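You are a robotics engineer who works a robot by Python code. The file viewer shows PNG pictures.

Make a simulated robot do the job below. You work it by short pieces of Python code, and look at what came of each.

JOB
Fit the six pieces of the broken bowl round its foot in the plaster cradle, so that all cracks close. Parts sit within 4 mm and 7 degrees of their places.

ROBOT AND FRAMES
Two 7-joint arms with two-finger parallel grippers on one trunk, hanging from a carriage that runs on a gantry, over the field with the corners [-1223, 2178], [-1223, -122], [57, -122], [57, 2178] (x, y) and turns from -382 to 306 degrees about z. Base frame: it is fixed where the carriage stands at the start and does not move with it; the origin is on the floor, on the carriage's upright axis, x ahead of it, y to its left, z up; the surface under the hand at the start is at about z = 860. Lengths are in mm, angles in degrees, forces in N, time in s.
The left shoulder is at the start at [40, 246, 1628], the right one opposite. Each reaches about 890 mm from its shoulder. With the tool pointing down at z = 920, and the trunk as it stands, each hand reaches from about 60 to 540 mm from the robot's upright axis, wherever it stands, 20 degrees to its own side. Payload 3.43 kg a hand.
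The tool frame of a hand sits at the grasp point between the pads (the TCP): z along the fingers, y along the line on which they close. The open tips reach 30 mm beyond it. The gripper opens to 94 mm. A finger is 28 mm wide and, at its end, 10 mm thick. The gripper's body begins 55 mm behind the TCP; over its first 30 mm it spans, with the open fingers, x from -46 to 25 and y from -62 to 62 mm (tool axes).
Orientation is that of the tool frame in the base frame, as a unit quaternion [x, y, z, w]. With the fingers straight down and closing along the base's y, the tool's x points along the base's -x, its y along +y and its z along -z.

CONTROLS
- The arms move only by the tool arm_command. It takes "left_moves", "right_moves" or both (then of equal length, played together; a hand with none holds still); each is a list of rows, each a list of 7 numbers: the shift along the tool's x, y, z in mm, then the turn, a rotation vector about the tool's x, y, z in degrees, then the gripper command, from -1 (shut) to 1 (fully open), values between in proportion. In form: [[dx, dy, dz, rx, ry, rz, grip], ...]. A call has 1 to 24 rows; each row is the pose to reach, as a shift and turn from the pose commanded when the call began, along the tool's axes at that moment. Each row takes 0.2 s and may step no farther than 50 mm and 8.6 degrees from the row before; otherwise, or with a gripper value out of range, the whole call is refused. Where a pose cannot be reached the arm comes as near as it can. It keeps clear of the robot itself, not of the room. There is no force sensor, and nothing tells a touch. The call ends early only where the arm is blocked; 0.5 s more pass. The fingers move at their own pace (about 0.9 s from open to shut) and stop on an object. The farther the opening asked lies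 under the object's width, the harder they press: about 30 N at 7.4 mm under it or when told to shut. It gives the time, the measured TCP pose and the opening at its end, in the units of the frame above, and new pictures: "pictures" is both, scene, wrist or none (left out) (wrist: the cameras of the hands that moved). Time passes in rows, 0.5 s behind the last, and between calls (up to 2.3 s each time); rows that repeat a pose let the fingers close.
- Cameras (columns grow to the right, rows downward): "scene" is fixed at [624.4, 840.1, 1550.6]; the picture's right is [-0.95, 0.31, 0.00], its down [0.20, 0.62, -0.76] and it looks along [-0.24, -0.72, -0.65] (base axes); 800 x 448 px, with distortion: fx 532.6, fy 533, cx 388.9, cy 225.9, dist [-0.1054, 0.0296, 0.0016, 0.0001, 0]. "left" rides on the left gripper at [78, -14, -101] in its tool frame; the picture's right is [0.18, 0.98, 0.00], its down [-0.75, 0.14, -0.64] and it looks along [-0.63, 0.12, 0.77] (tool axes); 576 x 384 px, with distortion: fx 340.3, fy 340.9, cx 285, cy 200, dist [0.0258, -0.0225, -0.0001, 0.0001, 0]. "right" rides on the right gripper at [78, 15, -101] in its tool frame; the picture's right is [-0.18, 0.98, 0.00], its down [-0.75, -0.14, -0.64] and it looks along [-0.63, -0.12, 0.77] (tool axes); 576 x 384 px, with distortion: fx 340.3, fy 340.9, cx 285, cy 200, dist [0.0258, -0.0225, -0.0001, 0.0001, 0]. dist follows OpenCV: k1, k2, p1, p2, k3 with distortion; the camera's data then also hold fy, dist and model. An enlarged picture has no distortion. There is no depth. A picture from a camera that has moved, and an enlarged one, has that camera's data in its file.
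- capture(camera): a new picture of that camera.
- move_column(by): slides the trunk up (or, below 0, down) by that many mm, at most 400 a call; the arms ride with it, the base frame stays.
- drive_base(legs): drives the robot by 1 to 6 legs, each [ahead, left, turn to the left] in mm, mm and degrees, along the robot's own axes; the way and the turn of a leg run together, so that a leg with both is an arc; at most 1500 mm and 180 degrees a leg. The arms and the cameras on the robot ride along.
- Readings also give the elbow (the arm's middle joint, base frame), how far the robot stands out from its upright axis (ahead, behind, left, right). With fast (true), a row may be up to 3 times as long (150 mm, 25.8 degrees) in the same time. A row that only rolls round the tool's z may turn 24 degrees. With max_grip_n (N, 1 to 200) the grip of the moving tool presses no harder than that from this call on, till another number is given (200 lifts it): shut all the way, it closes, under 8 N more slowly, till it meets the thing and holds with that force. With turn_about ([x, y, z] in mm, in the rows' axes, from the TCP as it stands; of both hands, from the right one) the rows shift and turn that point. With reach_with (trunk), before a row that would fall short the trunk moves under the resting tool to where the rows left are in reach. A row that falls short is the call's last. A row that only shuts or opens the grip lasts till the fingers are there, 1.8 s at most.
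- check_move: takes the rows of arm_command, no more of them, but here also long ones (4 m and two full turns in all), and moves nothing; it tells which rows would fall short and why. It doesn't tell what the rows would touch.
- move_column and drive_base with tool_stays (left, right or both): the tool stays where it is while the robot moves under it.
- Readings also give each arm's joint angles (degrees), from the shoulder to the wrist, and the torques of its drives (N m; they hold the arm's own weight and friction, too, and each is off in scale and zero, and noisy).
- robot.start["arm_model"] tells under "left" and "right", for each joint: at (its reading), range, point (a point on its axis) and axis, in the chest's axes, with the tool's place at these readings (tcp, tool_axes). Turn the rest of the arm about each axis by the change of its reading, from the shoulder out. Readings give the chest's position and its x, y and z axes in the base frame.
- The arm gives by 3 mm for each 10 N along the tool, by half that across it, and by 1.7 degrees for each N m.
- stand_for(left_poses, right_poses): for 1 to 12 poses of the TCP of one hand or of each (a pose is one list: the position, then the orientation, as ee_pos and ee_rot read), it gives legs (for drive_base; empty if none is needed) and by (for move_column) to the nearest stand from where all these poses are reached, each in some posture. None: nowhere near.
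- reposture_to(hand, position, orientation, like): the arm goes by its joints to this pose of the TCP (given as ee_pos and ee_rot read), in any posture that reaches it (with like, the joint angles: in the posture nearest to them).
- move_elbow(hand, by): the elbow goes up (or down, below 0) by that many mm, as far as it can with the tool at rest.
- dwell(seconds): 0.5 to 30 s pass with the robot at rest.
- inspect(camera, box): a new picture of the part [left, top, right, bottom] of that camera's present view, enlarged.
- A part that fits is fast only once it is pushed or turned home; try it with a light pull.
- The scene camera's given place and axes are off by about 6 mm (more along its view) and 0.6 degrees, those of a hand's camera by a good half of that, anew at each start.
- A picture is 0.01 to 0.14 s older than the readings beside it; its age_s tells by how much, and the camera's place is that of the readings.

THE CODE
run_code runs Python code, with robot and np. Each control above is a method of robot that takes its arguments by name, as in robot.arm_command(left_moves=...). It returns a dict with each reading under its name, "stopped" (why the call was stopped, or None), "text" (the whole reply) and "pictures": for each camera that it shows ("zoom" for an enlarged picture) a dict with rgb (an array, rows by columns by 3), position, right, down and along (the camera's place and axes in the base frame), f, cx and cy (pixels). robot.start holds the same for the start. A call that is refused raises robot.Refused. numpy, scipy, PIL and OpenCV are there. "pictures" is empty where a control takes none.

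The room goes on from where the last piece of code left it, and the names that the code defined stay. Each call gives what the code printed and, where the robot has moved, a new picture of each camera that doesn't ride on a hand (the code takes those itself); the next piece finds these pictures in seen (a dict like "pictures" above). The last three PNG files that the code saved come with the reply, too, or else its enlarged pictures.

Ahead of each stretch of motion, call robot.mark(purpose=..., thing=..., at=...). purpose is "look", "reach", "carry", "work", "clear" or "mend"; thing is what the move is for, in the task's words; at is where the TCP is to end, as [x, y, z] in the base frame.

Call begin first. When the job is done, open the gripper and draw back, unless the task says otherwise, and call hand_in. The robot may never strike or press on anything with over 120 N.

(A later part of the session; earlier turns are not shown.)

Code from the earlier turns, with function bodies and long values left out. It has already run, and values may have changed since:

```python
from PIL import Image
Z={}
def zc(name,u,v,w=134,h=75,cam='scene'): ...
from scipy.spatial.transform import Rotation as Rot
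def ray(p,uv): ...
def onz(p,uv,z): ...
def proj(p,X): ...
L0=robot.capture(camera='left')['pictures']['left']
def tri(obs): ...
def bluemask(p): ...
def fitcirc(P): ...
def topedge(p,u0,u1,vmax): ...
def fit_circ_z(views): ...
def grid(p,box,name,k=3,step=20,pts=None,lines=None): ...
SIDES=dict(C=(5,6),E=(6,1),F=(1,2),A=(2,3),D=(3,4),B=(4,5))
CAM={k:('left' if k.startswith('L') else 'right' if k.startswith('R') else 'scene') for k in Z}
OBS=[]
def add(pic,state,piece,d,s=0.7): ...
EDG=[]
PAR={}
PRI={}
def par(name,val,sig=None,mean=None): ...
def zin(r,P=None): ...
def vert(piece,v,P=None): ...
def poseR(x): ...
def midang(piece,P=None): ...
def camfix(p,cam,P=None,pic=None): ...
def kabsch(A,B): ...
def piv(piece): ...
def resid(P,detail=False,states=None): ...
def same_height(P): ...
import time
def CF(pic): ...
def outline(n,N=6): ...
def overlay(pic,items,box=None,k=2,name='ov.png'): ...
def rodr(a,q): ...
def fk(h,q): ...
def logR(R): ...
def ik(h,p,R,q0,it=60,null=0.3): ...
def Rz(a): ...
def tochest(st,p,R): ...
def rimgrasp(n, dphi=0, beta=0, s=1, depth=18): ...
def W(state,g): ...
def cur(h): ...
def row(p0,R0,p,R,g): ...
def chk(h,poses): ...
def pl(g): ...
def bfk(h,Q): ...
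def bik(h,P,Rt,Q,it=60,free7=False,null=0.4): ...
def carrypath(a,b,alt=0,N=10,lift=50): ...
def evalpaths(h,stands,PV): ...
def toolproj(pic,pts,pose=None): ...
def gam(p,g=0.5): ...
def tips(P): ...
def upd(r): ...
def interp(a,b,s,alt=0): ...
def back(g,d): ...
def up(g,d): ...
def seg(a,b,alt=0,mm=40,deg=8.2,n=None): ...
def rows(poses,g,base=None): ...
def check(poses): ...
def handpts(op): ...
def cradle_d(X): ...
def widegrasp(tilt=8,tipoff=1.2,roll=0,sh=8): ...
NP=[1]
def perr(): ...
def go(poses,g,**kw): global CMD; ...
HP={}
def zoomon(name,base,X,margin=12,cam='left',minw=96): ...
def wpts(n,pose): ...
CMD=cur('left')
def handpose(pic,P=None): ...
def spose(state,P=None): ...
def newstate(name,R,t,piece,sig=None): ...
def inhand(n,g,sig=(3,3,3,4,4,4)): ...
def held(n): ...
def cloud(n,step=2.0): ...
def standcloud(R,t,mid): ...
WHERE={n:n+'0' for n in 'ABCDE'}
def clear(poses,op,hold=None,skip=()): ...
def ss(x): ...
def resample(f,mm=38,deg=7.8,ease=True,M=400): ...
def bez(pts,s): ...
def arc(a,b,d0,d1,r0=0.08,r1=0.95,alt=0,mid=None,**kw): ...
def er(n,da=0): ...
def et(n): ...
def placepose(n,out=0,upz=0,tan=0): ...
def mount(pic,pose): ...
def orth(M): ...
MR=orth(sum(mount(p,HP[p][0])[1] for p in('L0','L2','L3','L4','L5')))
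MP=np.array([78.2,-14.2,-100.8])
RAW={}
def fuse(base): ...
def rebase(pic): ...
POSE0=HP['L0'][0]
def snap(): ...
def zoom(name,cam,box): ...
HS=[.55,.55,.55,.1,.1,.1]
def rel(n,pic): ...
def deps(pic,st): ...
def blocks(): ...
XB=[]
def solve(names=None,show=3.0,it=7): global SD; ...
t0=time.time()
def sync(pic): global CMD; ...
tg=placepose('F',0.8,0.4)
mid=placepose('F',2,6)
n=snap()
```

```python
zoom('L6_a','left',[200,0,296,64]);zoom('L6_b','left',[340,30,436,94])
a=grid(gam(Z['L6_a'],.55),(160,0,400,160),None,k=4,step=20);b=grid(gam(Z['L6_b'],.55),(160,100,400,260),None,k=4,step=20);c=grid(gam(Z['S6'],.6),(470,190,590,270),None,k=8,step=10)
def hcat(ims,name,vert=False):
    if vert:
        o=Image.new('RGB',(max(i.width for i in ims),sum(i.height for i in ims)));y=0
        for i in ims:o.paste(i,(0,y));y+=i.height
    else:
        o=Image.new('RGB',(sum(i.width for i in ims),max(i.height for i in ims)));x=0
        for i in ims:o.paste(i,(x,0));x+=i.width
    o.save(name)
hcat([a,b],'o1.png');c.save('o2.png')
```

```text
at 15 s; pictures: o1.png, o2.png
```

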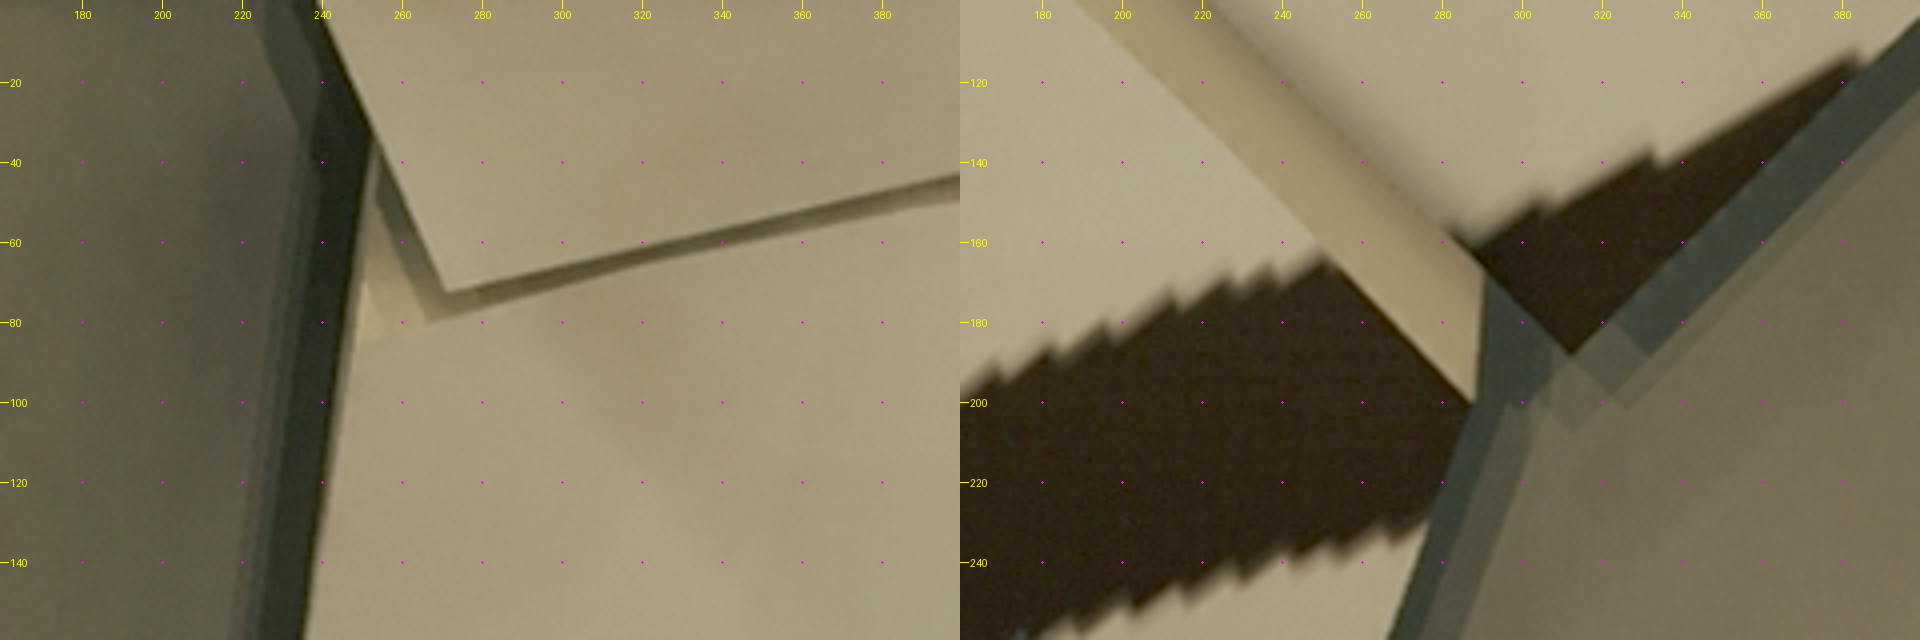

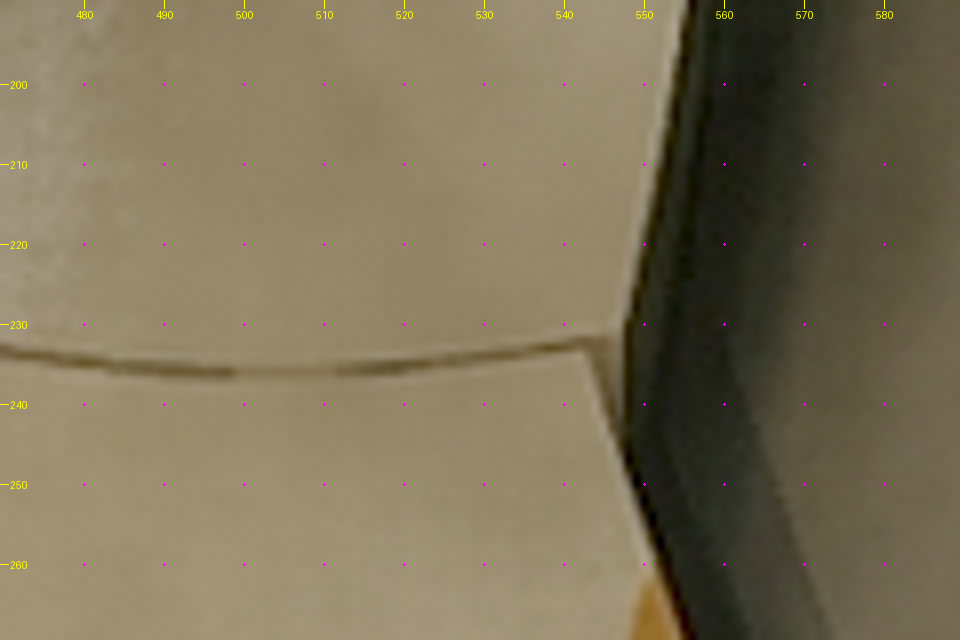

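```python
add('L6_a','foot','O',dict(P2=(271,72.5)),1.2);add('L6_a','Fh@L6','F',dict(Rb=(248.5,85)),1.5)
add('L6_b','foot','O',dict(P1=(312,188.3)),1.2);add('L6_b','Fh@L6','F',dict(Lb=(288,200.5)),1.2)
add('S6','foot','O',dict(P2=(542.5,233.2)),0.7);add('S6','Fh@L6','F',dict(Rb=(547.5,230.7)),0.7)
solve();print(rel('F','L6'),PAR['h_L6'])
sync('L6');r0=rel('F','L6')[0]
tg=(CMD[0]+et('F')*(-r0[1])+[0,0,-.2],CMD[1])
go([tg],-1)
n=snap();print(n,rel('F',n))
zoom(n+'_a','left',[200,0,296,64]);zoom(n+'_b','left',[340,30,436,94])
a=grid(gam(Z[n+'_a'],.55),(160,0,400,160),None,k=4,step=20);b=grid(gam(Z[n+'_b'],.55),(160,100,400,260),None,k=4,step=20);hcat([a,b],'o1.png')
```

```text
rms 0.53 its 3
(array([ 0.78, -1.15,  0.67]), array([ 0.02, -0.09, -0.05])) [ 0.1  -0.45 -0.32  0.04 -0.02  0.04]
t 15.8 pos [480.5, 311.2, 977.7] err [ 0.85 -0.31 -0.53] [-0.11  0.04  0.05] open 84.0 q [-41.6, 24.9, 30.9, 59.5, -69.7, 12.4, -40.7] tq [-6.78, 10.39, 4.43, 2.33, -0.88, 0.56, 0.08] chest [54.4, 190.3, 1628.5] ["left joints allow a turn about the tool's z of: [210.0, -220.0]"]
L7 (array([0.54, 0.73, 0.58]), array([ 0.04, -0.16,  0.07]))
at 16 s; pictures: scene, o1.png
```

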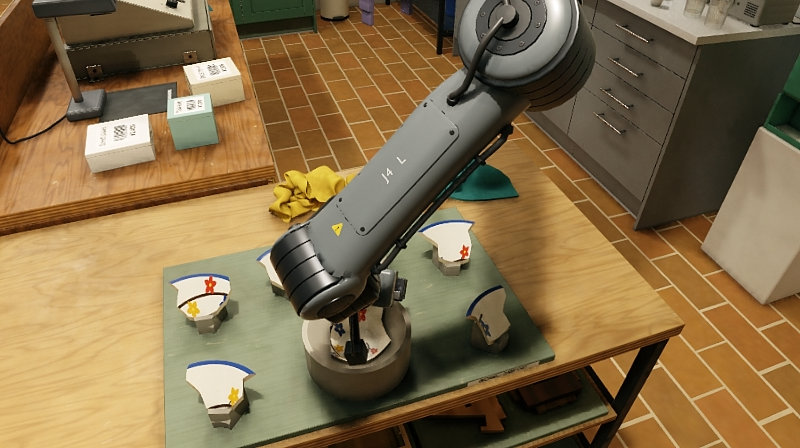

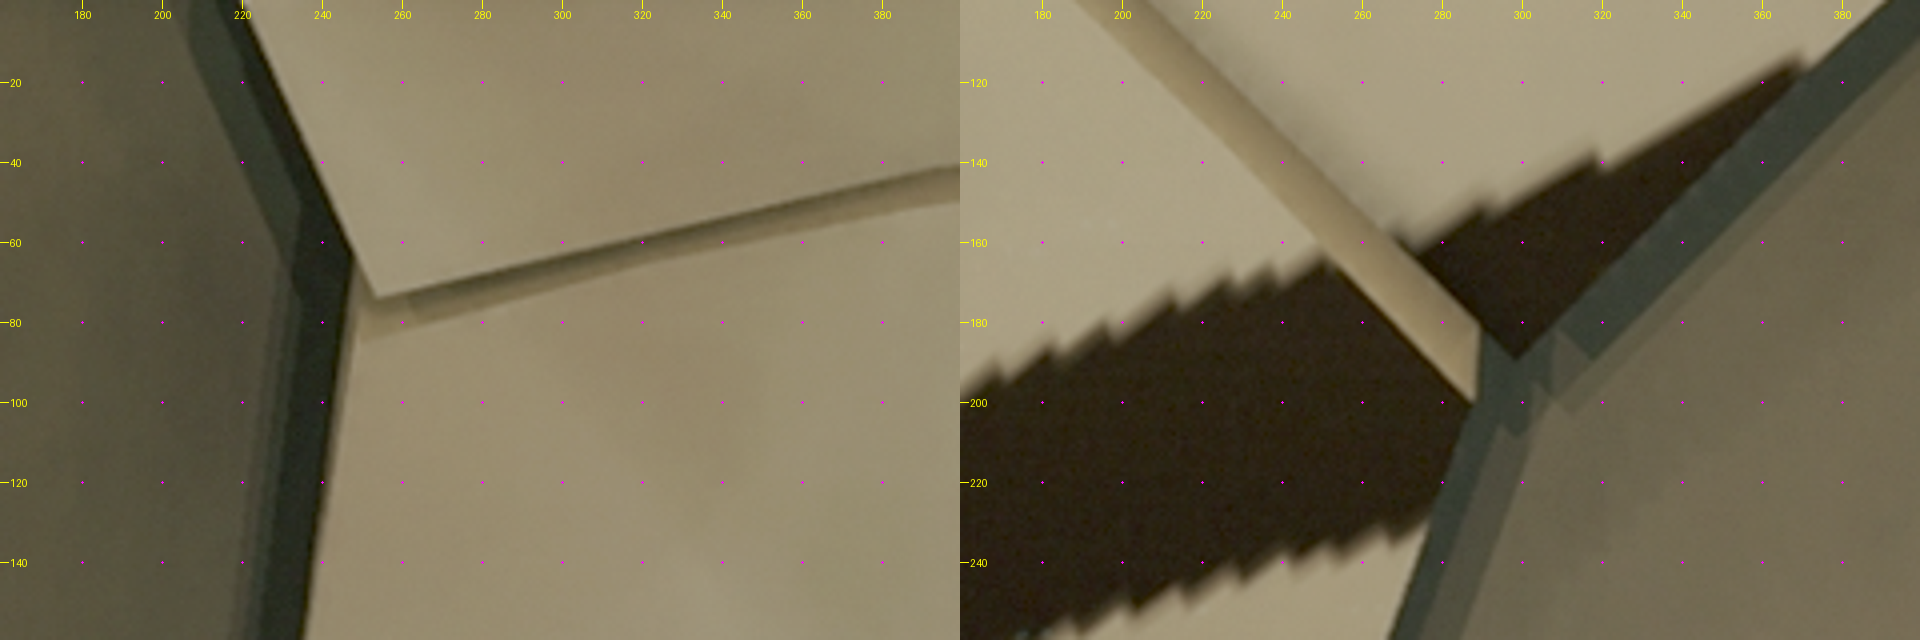

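```python
robot.mark(purpose='clear',thing='the bowl piece with the red and blue flowers',at=[float(v) for v in back(CMD,45)[0]])
go([CMD],1)
n=snap();print(n)
zoom(n+'_a','left',[200,0,296,64]);zoom(n+'_b','left',[340,30,436,94])
a=grid(gam(Z[n+'_a'],.55),(160,0,400,160),None,k=4,step=20);b=grid(gam(Z[n+'_b'],.55),(160,100,400,260),None,k=4,step=20);hcat([a,b],'o1.png')
overlay(n,[('F',spose('foot'))],name='o2.png')
newstate('Fp',*spose('foot'),'F',[1.5,1.5,1.5,2,2,2]);WHERE['F']='Fp'
ret=back(CMD,40)
for be in(0,12,-12):
  for s in(-1,1):
    g=rimgrasp('A',beta=be,s=s);a=W('A0',g);b=W('foot',g)
    print(be,s,check([ret]+seg(ret,back(a,50),n=5)+[a,up(a,40)]+seg(up(a,40),up(b,40),n=5)+[b]))
```

```text
t 16.6 pos [480.8, 311.1, 977.6] err [ 1.15 -0.41 -0.63] [-0.11  0.04  0.05] open 93.9 q [-41.6, 25.0, 30.9, 59.5, -69.7, 12.4, -40.7] tq [-7.28, 9.25, 4.05, 2.52, -0.98, 0.48, 0.11] chest [54.4, 190.4, 1628.5] ["left joints allow a turn about the tool's z of: [210.0, -220.0]"]
L8
0 -1 every row is in reach
0 1 every row is in reach
12 -1 left hand would fall short: row 7 (row 7: the arm is stretched; short by 36.0 mm and 0.0 degrees; another posture of the arm reaches the last pose; with reach_with the robot looks for a place from which the rows are in reach)
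12 1 left hand would fall short: row 7 (row 7: the arm is stretched; short by 31.0 mm and 0.0 degrees; another posture of the arm reaches the last pose; with reach_with the robot looks for a place from which the rows are in reach)
-12 -1 every row is in reach
-12 1 every row is in reach
at 17 s; pictures: scene, o1.png, o2.png
```

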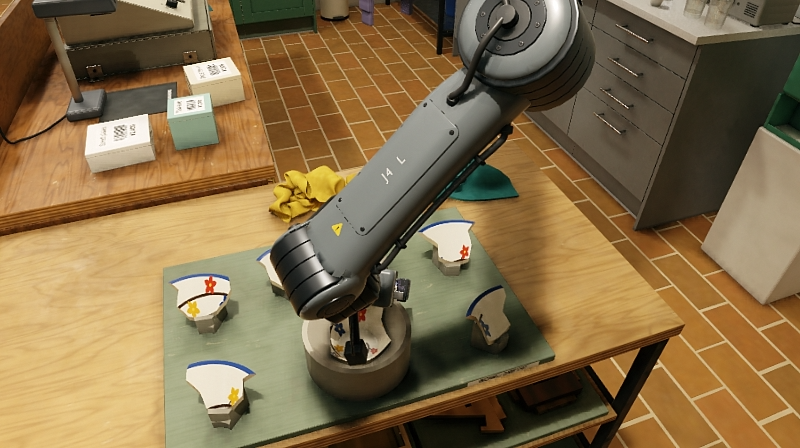

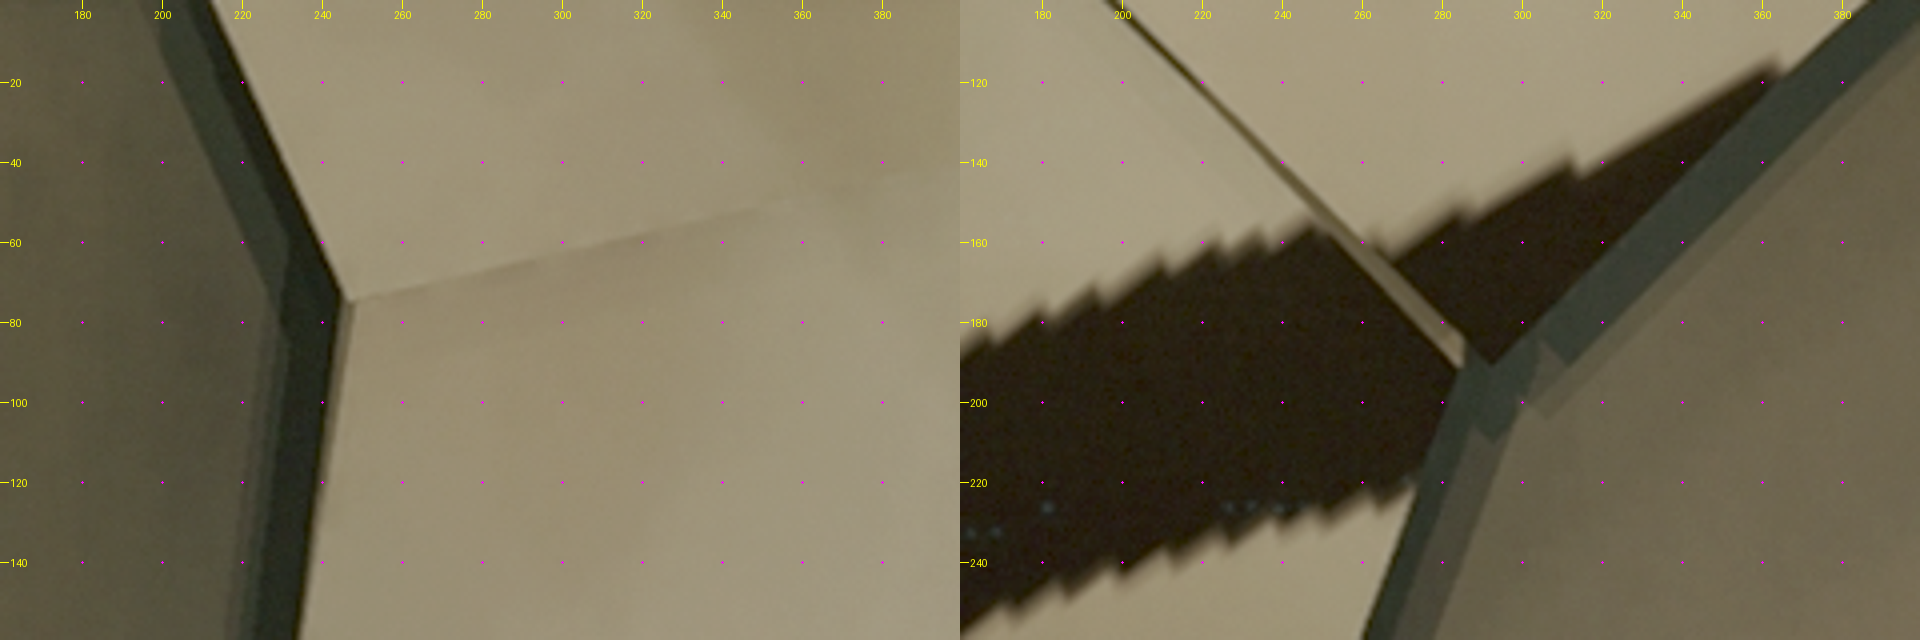

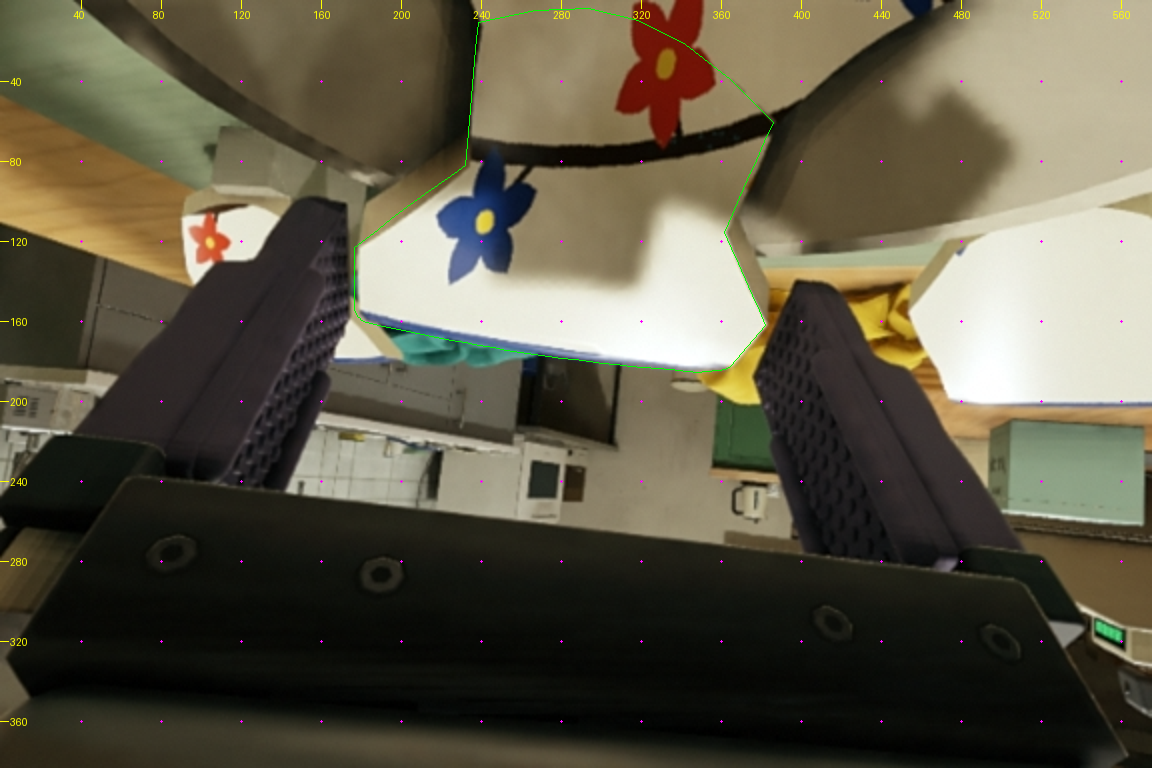

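```python
ALPHA=np.arctan(1/PAR['prof'][1])
def gv(op): return op/47.-1
def ang(a,b): return np.degrees(Rot.from_matrix(a[1]@b[1].T).magnitude())
for s in(-1,1):
    g=rimgrasp('A',s=s);a=W('A0',g);print(s,ang(CMD,a),a[0])
gA=rimgrasp('A',s=-1);pickA=W('A0',gA);hov=back(pickA,32)
path=arc(CMD,hov,-CMD[1][:,2]*90+[0,0,30],-hov[1][:,2]*60+[0,0,20],r0=.15,r1=.95)
ops=np.r_[94,94,np.linspace(94,28,len(path)-5),28,28,28]
clear(path,ops);print(check(path+[pickA]))
```

```text
-1 101.88742549149141 [721.82 183.54 964.5 ]
1 133.1313520591685 [721.82 183.54 964.5 ]
0 [485. 317. 990.] ['hand-F 2.7']
1 [ 508.  317. 1017.] ['hand-F 27.1']
2 [ 534.  303. 1031.] ['hand-F 50.5']
3 [ 553.  289. 1037.] ['hand-F 54.1']
4 [ 569.  277. 1041.] ['hand-F 58.8']
5 [ 584.  265. 1043.] ['hand-F 66.0']
6 [ 597.  253. 1043.] ['hand-B 59.0']
7 [ 610.  241. 1043.] ['hand-B 53.5']
8 [ 623.  230. 1043.] ['hand-B 50.3']
9 [ 636.  219. 1041.] ['hand-B 48.1']
10 [ 648.  208. 1039.] ['hand-B 46.7']
11 [ 660.  197. 1036.] ['hand-B 45.5']
12 [ 672.  186. 1032.] ['hand-A 43.6']
13 [ 685.  176. 1027.] ['hand-A 40.4']
14 [ 698.  166. 1019.] ['hand-A 36.5']
15 [ 714.  159. 1002.] ['hand-A 26.3']
16 [718. 163. 989.] ['hand-A 17.2']
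every row is in reach
at 17 s; pictures: scene
```

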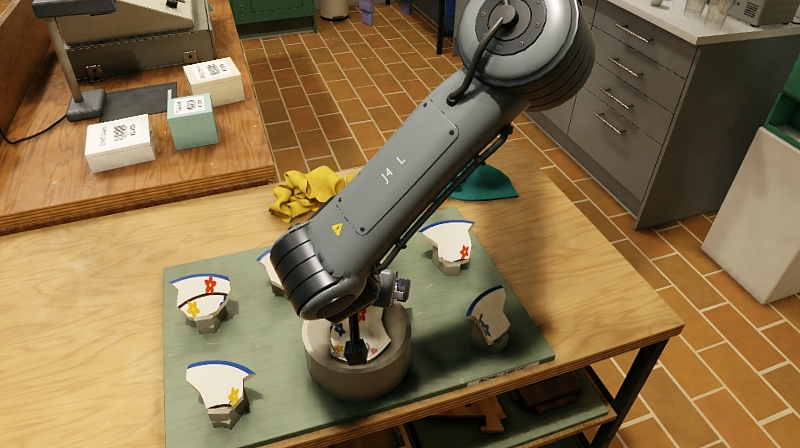

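```python
b1=back(CMD,22)
path=[back(CMD,8),b1]+arc(b1,hov,-CMD[1][:,2]*60+[0,0,20],-hov[1][:,2]*60+[0,0,20],r0=.03,r1=.95)
ops=np.r_[94,94,94,np.linspace(94,28,len(path)-7),28,28,28,28]
clear(path[:5],ops[:5]);print(len(path),check(path))
go(path[:2]+[],1) if False else None
robot.mark(purpose='reach',thing='the bowl piece with the branch, red and yellow flowers',at=[float(v) for v in pickA[0]])
go(path,gv(ops))
n=snap();print(n)
zoomon(n+'_A',n,wpts('A',spose('A0')))
overlay(n+'_A',[('A',spose('A0'))],name='o1.png')
zoom('S9','scene',[290,268,433,348]);overlay('S9',[('F',spose('foot'))],name='o2.png');
```

```text
0 [482. 316. 984.] ['hand-F 4.3']
1 [487. 325. 994.] ['hand-F 8.8']
2 [ 493.  329. 1006.] ['hand-F 20.8']
3 [ 514.  321. 1022.] ['hand-F 40.4']
4 [ 531.  310. 1029.] ['hand-cradle 54.1']
18 every row is in reach
t 20.8 pos [718.3, 160.4, 989.4] err [ 0.07 -2.65  0.57] [-0.28 -0.07 -0.3 ] open 28.1 q [35.9, 33.6, -48.2, 9.2, -61.3, -48.2, -70.2] tq [13.92, 11.18, 1.0, 0.68, -0.35, -0.62, 0.13] chest [54.0, 190.1, 1627.1] ["left joints allow a turn about the tool's z of: [100.0, -360.0]"]
L9
at 21 s; pictures: scene, o1.png, o2.png
```

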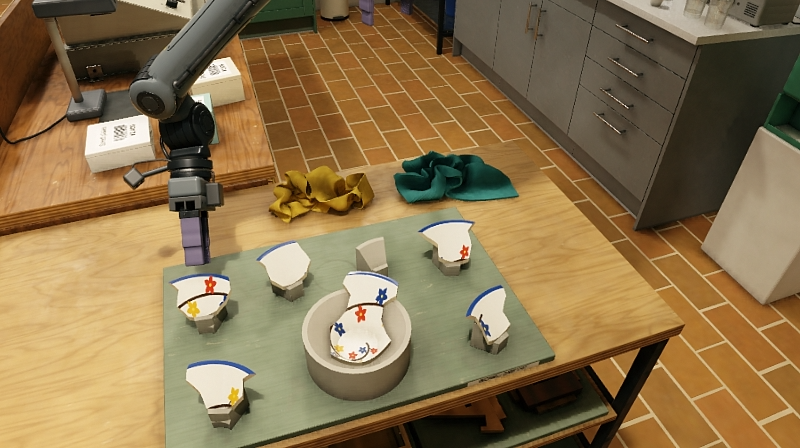

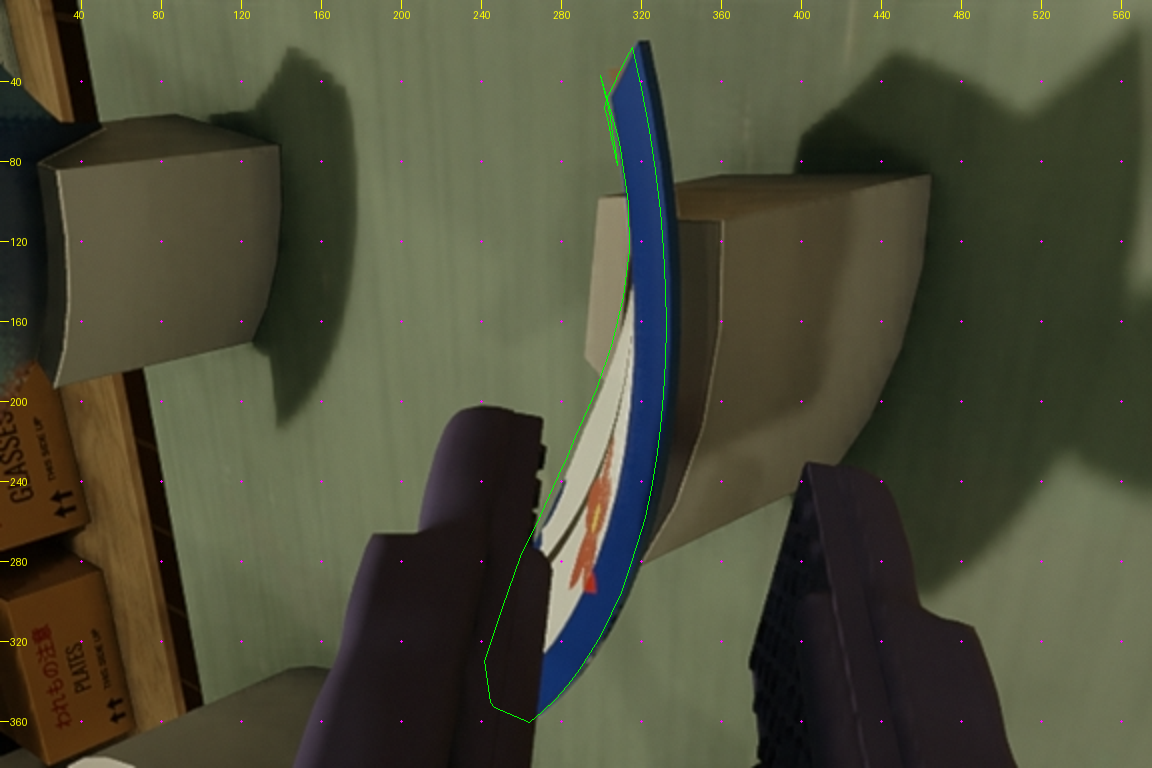

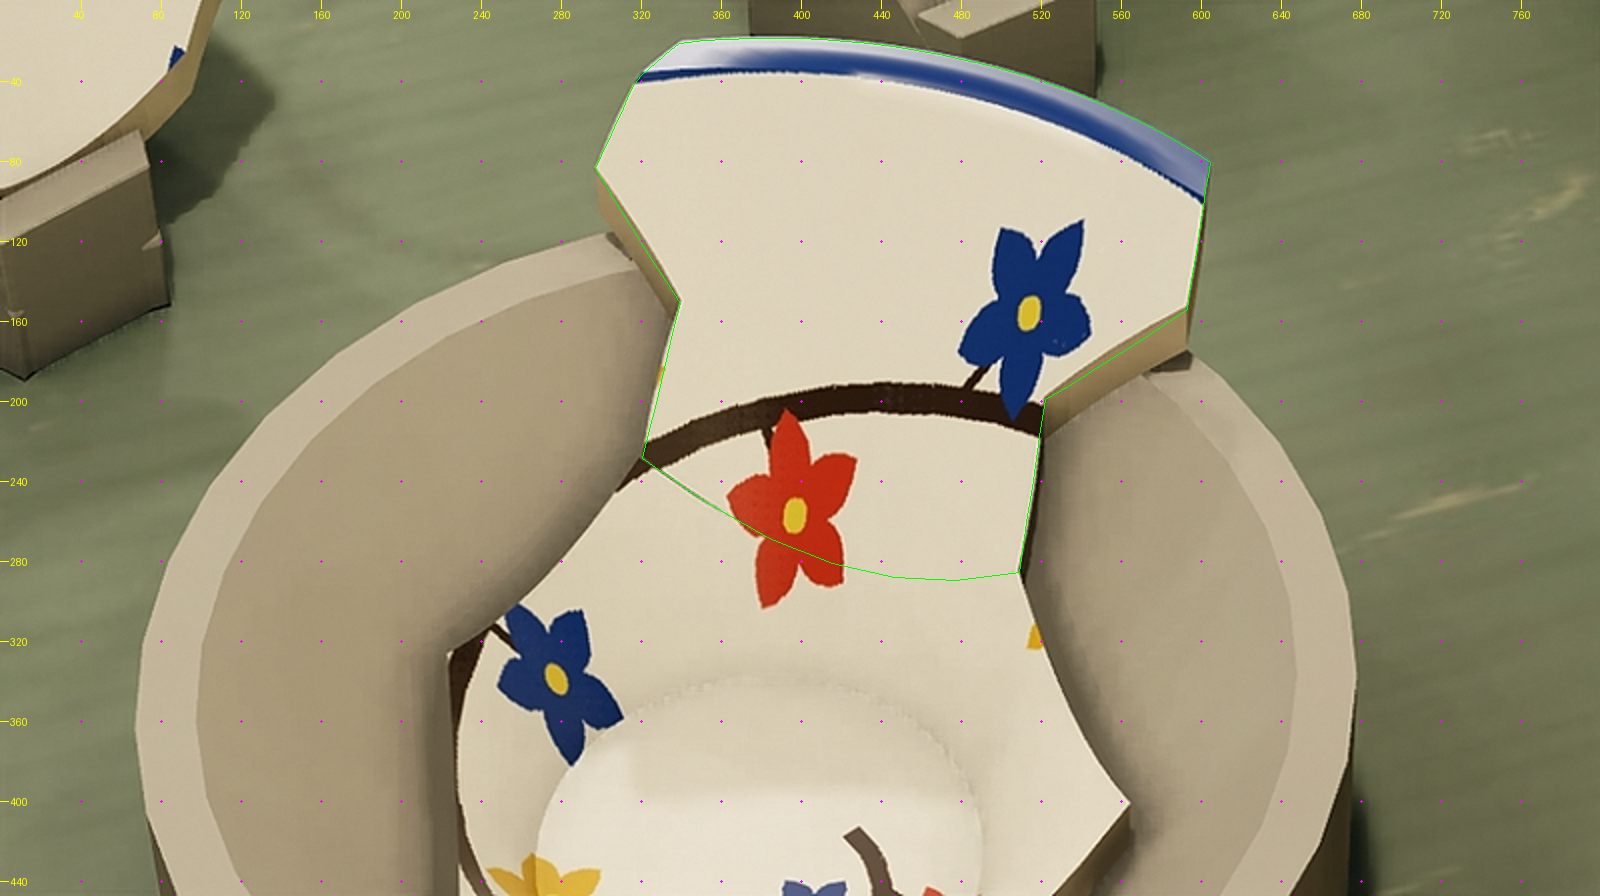

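```python
add('L9_A','A0','A',dict(Lo=(318.5,20),Li=(304.5,47)),1.2)
EDG.append(('L9_A','A0','rim',np.array([(329.5,80),(334,160),(328,240),(312,295)],float),1.5))
add('S9','Fp','F',dict(Lo=(339.5,20.3),Li=(316,41),L1=(296.7,83),L2=(339.5,149.5),Ro=(604.7,80),Ri=(601,101.5),R1=(593,153),R2=(521.5,199),R1d=(592.5,174.5),Rb=(509,286),Lb=(321,228)),0.8)
solve();print(PAR['h_L9'],PAR['Fp'])
sync('L9')
gA=rimgrasp('A',s=-1);pickA=W('A0',gA);print(pickA[0]-CMD[0],ang(pickA,CMD))
a=CMD
go([interp(a,pickA,.5),interp(a,pickA,.88),pickA],gv(28))
go([CMD],-1,max_grip_n=30)
inhand('A',gA,(2,2,2,3,3,3))
n=snap();print(n)
zoomon(n+'_A',n,wpts('A',spose('A0')));zoom('S10','scene',[134,262,277,342])
overlay(n+'_A',[('A',spose('Ah@'+n))],name='o1.png');overlay('S10',[('A',spose('A0'))],name='o2.png');
```

```text
rms 0.52 its 4
[-0.02  0.26  0.12 -0.03 -0.   -0.  ] [ 0.24  0.17  0.35  0.31  0.04 -0.17]
[  4.37  23.02 -25.49] 0.34297741163484885
t 21.8 pos [721.5, 184.3, 963.2] err [-0.81  1.22 -0.92] [ 0.39 -0.05 -0.08] open 28.1 q [30.1, 32.9, -31.9, 8.5, -45.1, -57.2, -88.5] tq [12.54, 11.79, 1.15, 1.0, -0.02, -0.63, 0.04] chest [54.1, 190.1, 1627.1] ["left joints allow a turn about the tool's z of: [80.0, -260.0]"]
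t 22.5 pos [720.6, 185.6, 963.2] err [-1.71  2.52 -0.92] [0.42 0.19 0.25] open 6.4 q [30.2, 32.8, -31.0, 7.8, -44.3, -57.6, -89.7] tq [12.95, 11.53, 1.08, 2.51, 0.21, -0.14, 0.17] chest [54.1, 190.3, 1627.1] ["left joints allow a turn about the tool's z of: [80.0, -260.0]"]
L10
at 23 s; pictures: scene, o1.png, o2.png
```

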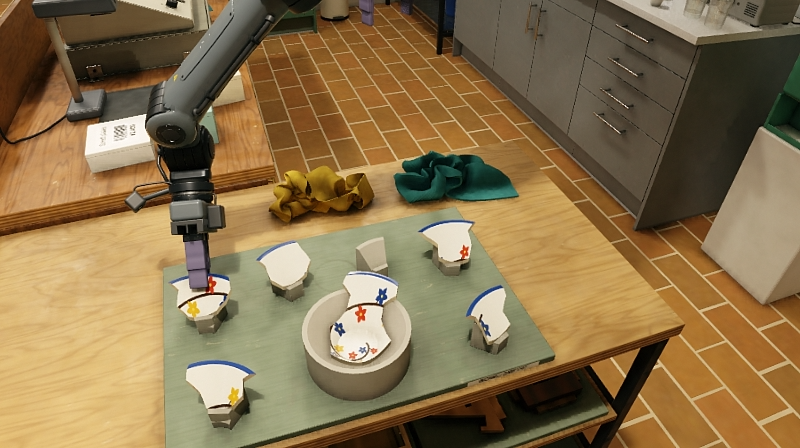

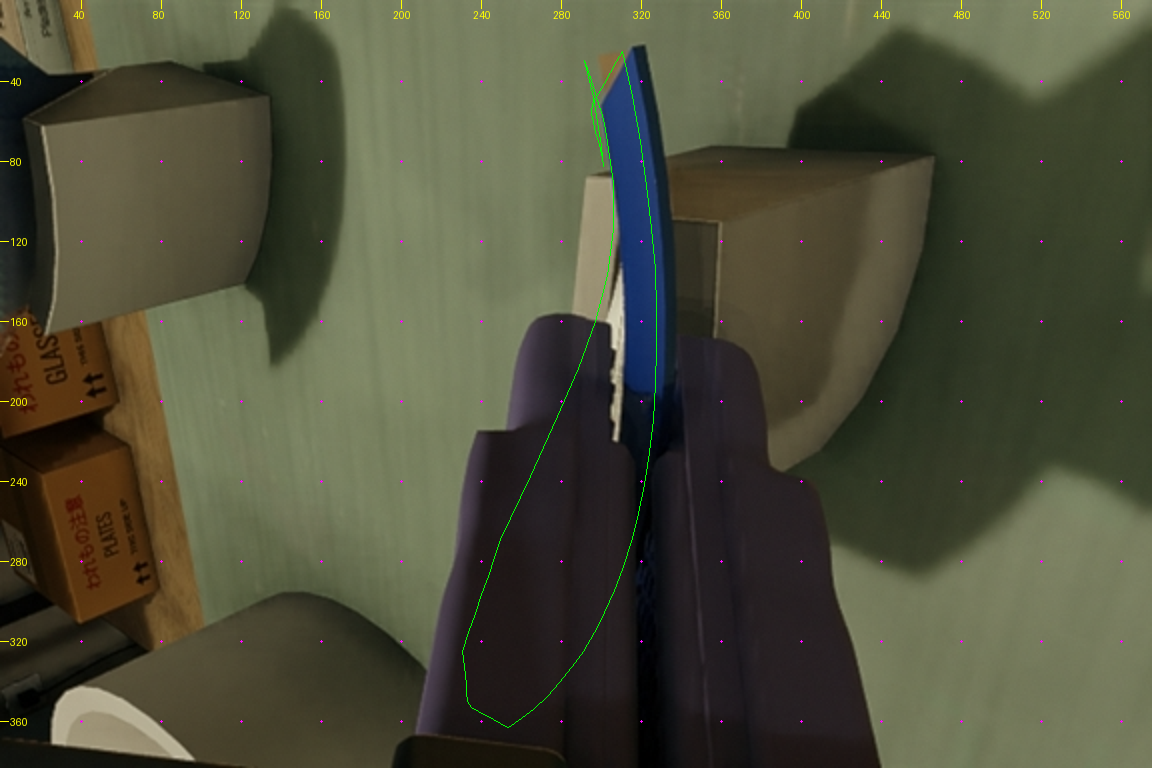

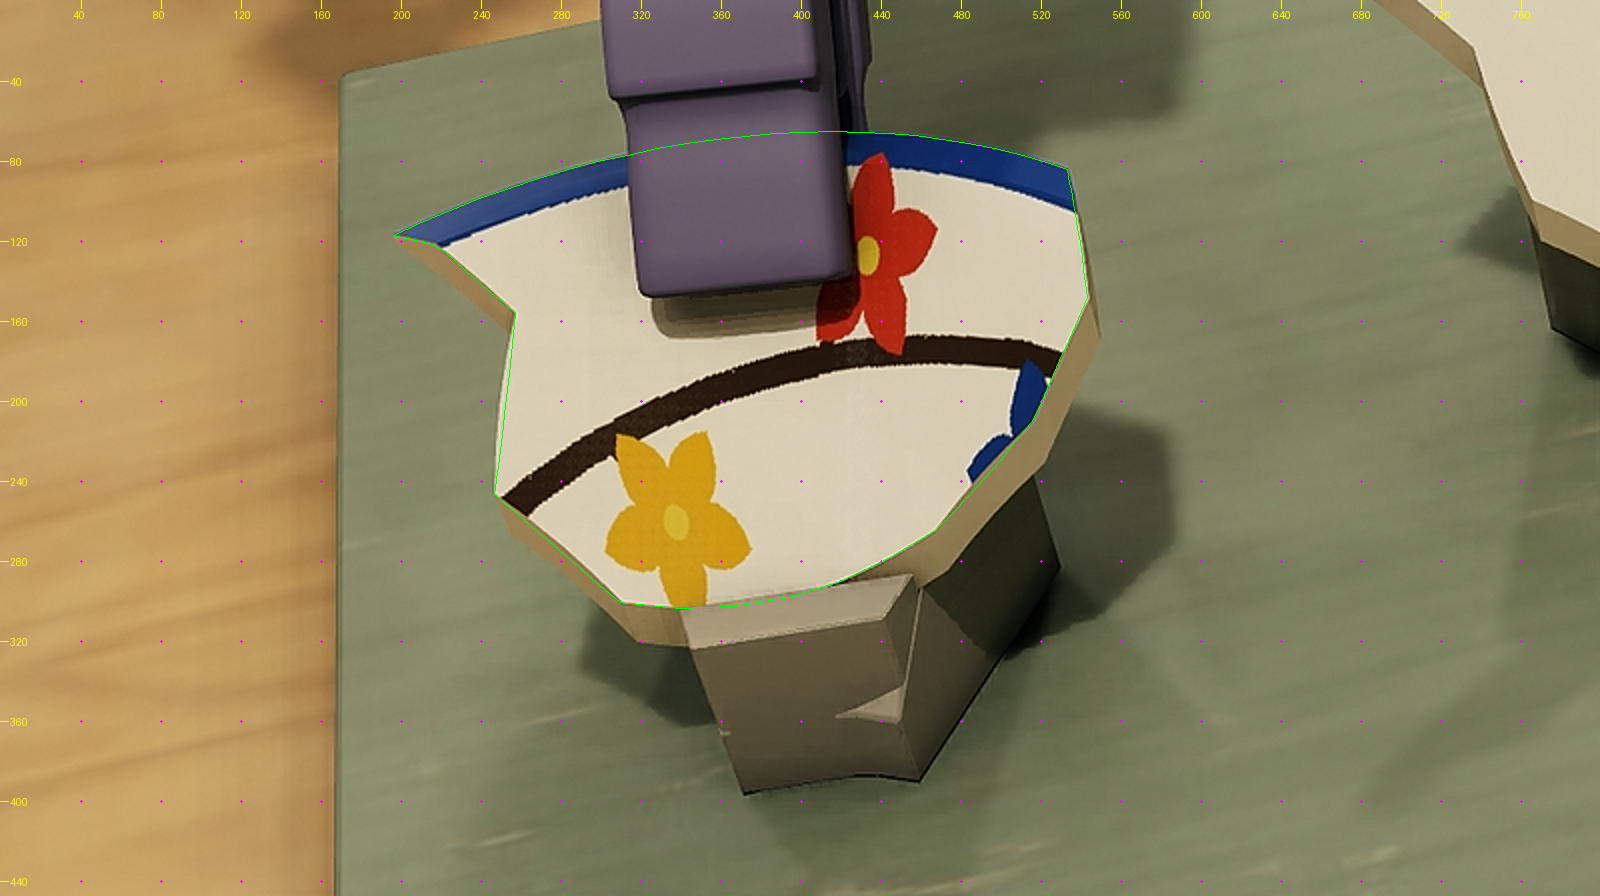

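```python
def copyobs(pic,n,state,s=1.0):
    for o in list(OBS):
        if o[0]==pic and o[1]==n+'0': OBS.append((pic,state,n,o[3],o[4],s))
copyobs('A','A','Ah@L10')
add('L10_A','Ah@L10','A',dict(Lo=(316,22.5),Li=(300.5,53)),1.2)
EDG.append(('L10_A','Ah@L10','rim',np.array([(326,80),(332,140),(332,180)],float),1.5))
solve();print(PAR['Ah'],SD['Ah'],PAR['h_L10'])
del WHERE['A']
tgt=placepose('A',3.5,14,-3)
path=arc(CMD,tgt,np.array([0,-4,110.]),np.array([0,0,130.]),r0=.12,r1=.85)
clear(path,6,'A');print(check(path+[placepose('A')]))
```

```text
rms 0.51 its 3
[ 1.26  0.61 -1.47 -0.32  0.31  0.37] [0.44 0.57 0.75 0.56 0.17 0.45] [ 0.03  0.02 -0.18  0.    0.   -0.  ]
0 [721. 184. 978.] ['hand-standA 20.9', 'A-standA 8.7']
1 [ 704.  193. 1008.] ['hand-standA 48.4', 'A-standA 29.4']
2 [ 679.  207. 1030.] ['hand-B 65.5', 'A-standA 50.6']
3 [ 655.  222. 1043.] ['hand-B 76.4', 'A-standA 68.8']
4 [ 633.  235. 1052.] ['hand-B 84.1', 'A-cradle 82.9']
5 [ 612.  247. 1059.] ['hand-B 92.5', 'A-cradle 75.9']
6 [ 592.  260. 1064.] ['hand-cradle 94.8', 'A-cradle 70.3']
7 [ 572.  272. 1067.] ['hand-cradle 92.7', 'A-cradle 65.4']
8 [ 552.  284. 1069.] ['hand-F 88.9', 'A-cradle 61.5']
9 [ 531.  297. 1069.] ['hand-F 81.9', 'A-cradle 59.2']
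10 [ 509.  310. 1068.] ['hand-F 74.7', 'A-cradle 57.8']
11 [ 485.  324. 1064.] ['hand-F 73.2', 'A-cradle 54.4']
12 [ 458.  341. 1054.] ['hand-F 61.8', 'A-F 49.5']
13 [ 432.  357. 1035.] ['hand-F 41.4', 'A-F 36.3']
14 [ 417.  366. 1005.] ['hand-cradle 30.4', 'A-F 11.4']
15 [415. 367. 990.] ['hand-cradle 17.6', 'A-F 2.1']
every row is in reach
at 23 s; pictures: scene
```

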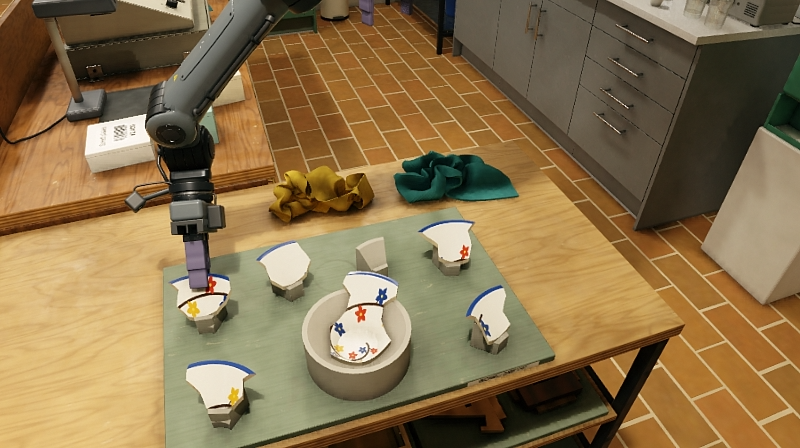

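```python
tgt=placepose('A',3.5,20,-5.5)
path=arc(CMD,tgt,np.array([0,-4,105.]),np.array([0,0,110.]),r0=.12,r1=.85)
clear(path[-4:],6,'A');print(check(path))
robot.mark(purpose='carry',thing='the bowl piece with the branch, red and yellow flowers',at=[float(v) for v in placepose('A')[0]])
go(path,-1)
n=snap();print(n,rel('A',n))
zoom('S11','scene',[310,270,453,350])
overlay(n,[('A',spose('Ah@'+n)),('F',spose('Fp'))],name='o1.png');overlay('S11',[('A',spose('Ah@'+n))],name='o2.png');
```

```text
0 [ 468.  337. 1054.] ['hand-F 64.7', 'A-F 49.0']
1 [ 438.  356. 1039.] ['hand-F 45.3', 'A-F 41.4']
2 [ 417.  368. 1011.] ['hand-F 35.2', 'A-F 16.9']
3 [415. 370. 996.] ['hand-cradle 22.9', 'A-F 6.5']
every row is in reach
t 26.7 pos [415.6, 370.6, 996.2] err [ 0.23  1.06 -0.11] [-0.14 -0.01  0.18] open 6.2 q [24.0, 40.6, -137.6, 96.8, -35.1, -90.8, -40.4] tq [0.65, 8.0, -2.44, 5.93, -0.7, -0.45, 0.1] chest [54.6, 189.6, 1629.2] ["left joints allow a turn about the tool's z of: [170.0, -240.0]"]
L11 (array([ 2.7 , -6.91, 20.26]), array([0.09, 0.02, 0.24]))
at 27 s; pictures: scene, o1.png, o2.png
```

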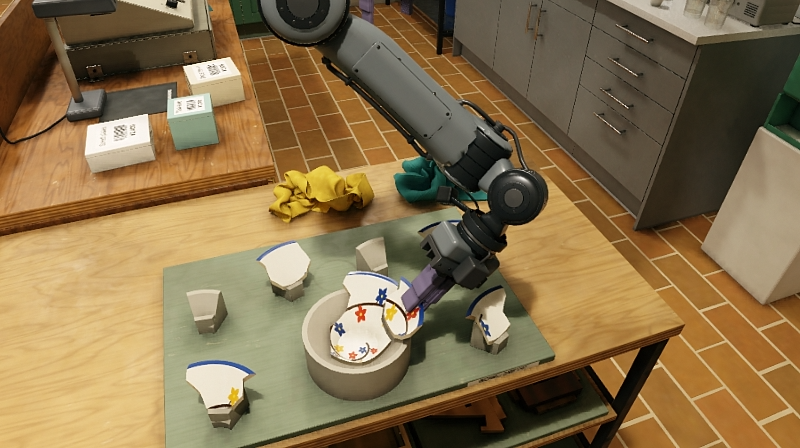

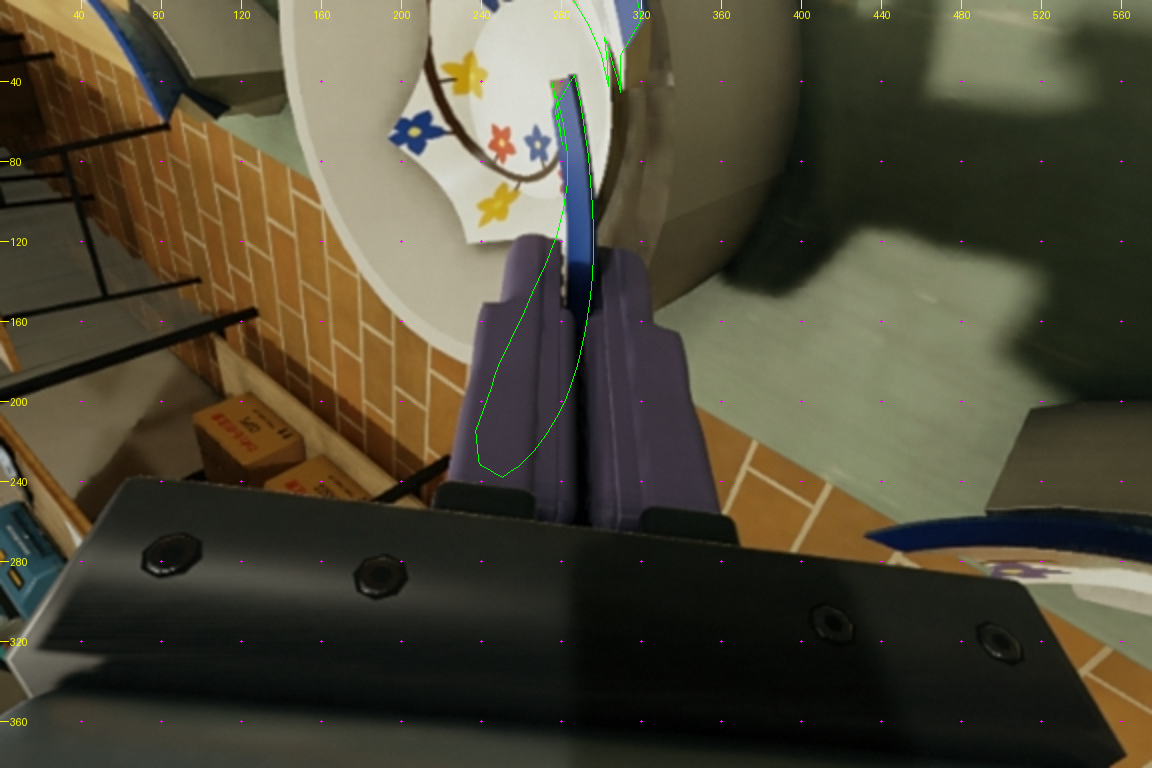

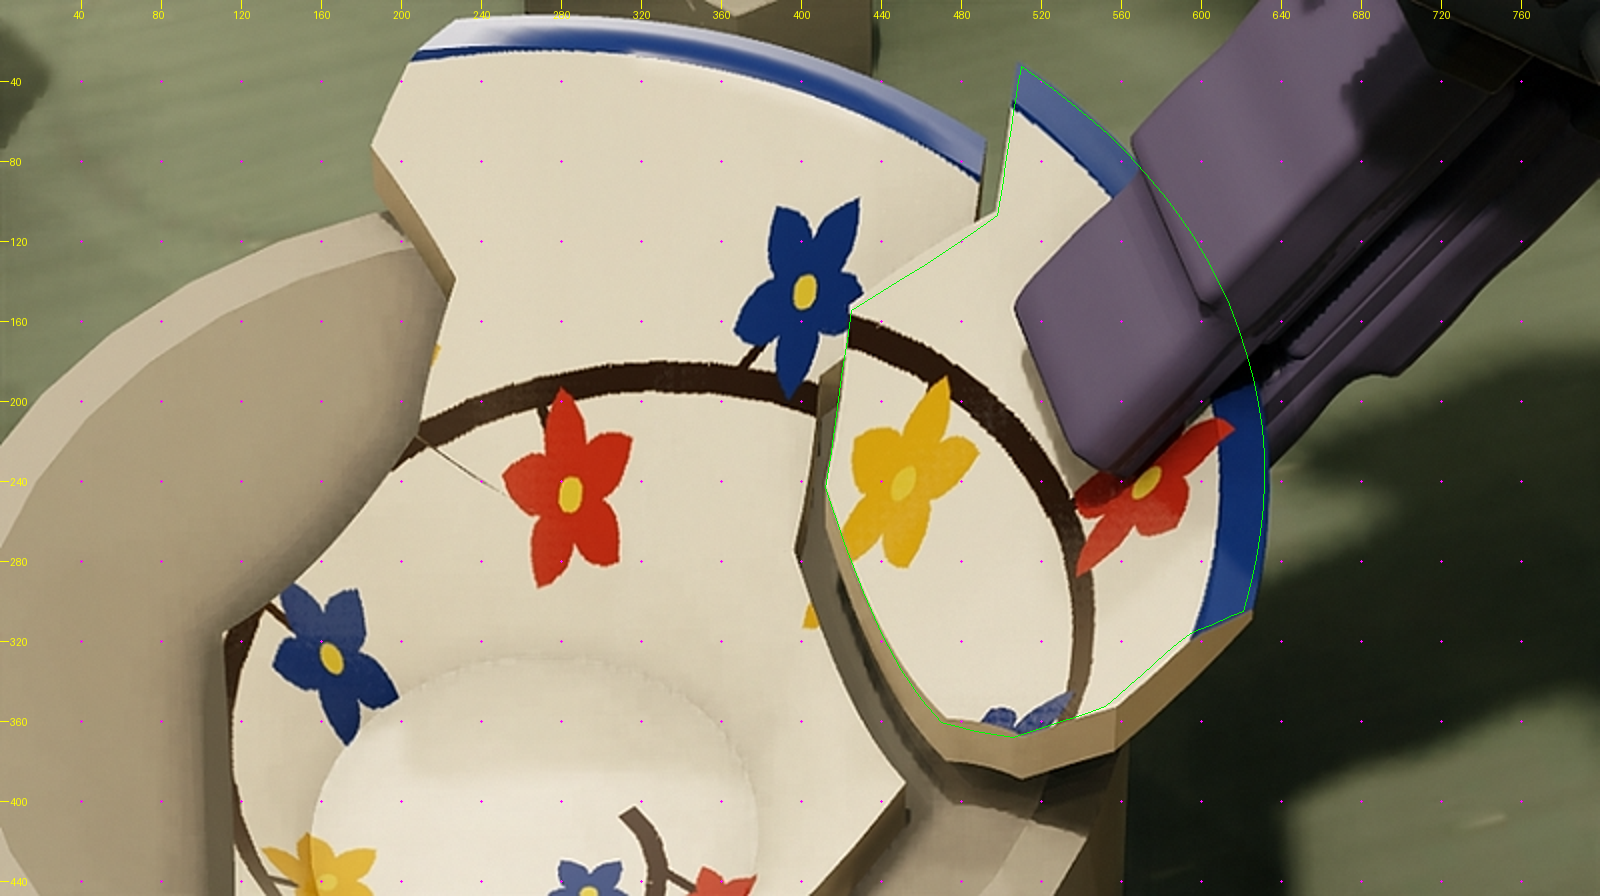

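```python
add('S11','Ah@L11','A',dict(Lo=(509,30.5),Li=(505,53),L1=(497,104.5),L2=(424,152.5),Lb=(412,241),Rb=(473.5,358.5),R2=(511,366),R1=(557.5,353),Ri=(594.5,319),Ro=(625,304),Rbd=(472,379),R2d=(510,388),R1d=(556,374.5)),0.8)
zoom('L11_z','left',[160,0,352,128])
def marks(pic,items):
    c=CF(pic);out=[]
    for st,pc,vs in items:
        R,t=spose(st)
        for v in vs: uv=proj(c,R@vert(pc,v)+t)[0];out.append(uv);print(st,v,uv.round(1),end='; ')
    print();return out
grid(Z['L11_z'],(0,0,576,384),'o1.png',k=3,step=20,pts=marks('L11_z',[('foot','O',['P4','P5','fb2','fr','fs','fy']),('Ah@L11','A',['Lo','Li']),('Fp','F',['R1','Ro'])]));
```

```text
foot P4 [220.1 362.3]; foot P5 [ 99.5 205.6]; foot fb2 [140.2 195. ]; foot fr [271.7 211.7]; foot fs [325.6 214.9]; foot fy [228.2 112.8]; Ah@L11 Lo [379.7 111.3]; Ah@L11 Li [351.2 166.7]; Fp R1 [448.7 136.6]; Fp Ro [480.7  29.4];
at 27 s; pictures: o1.png
```

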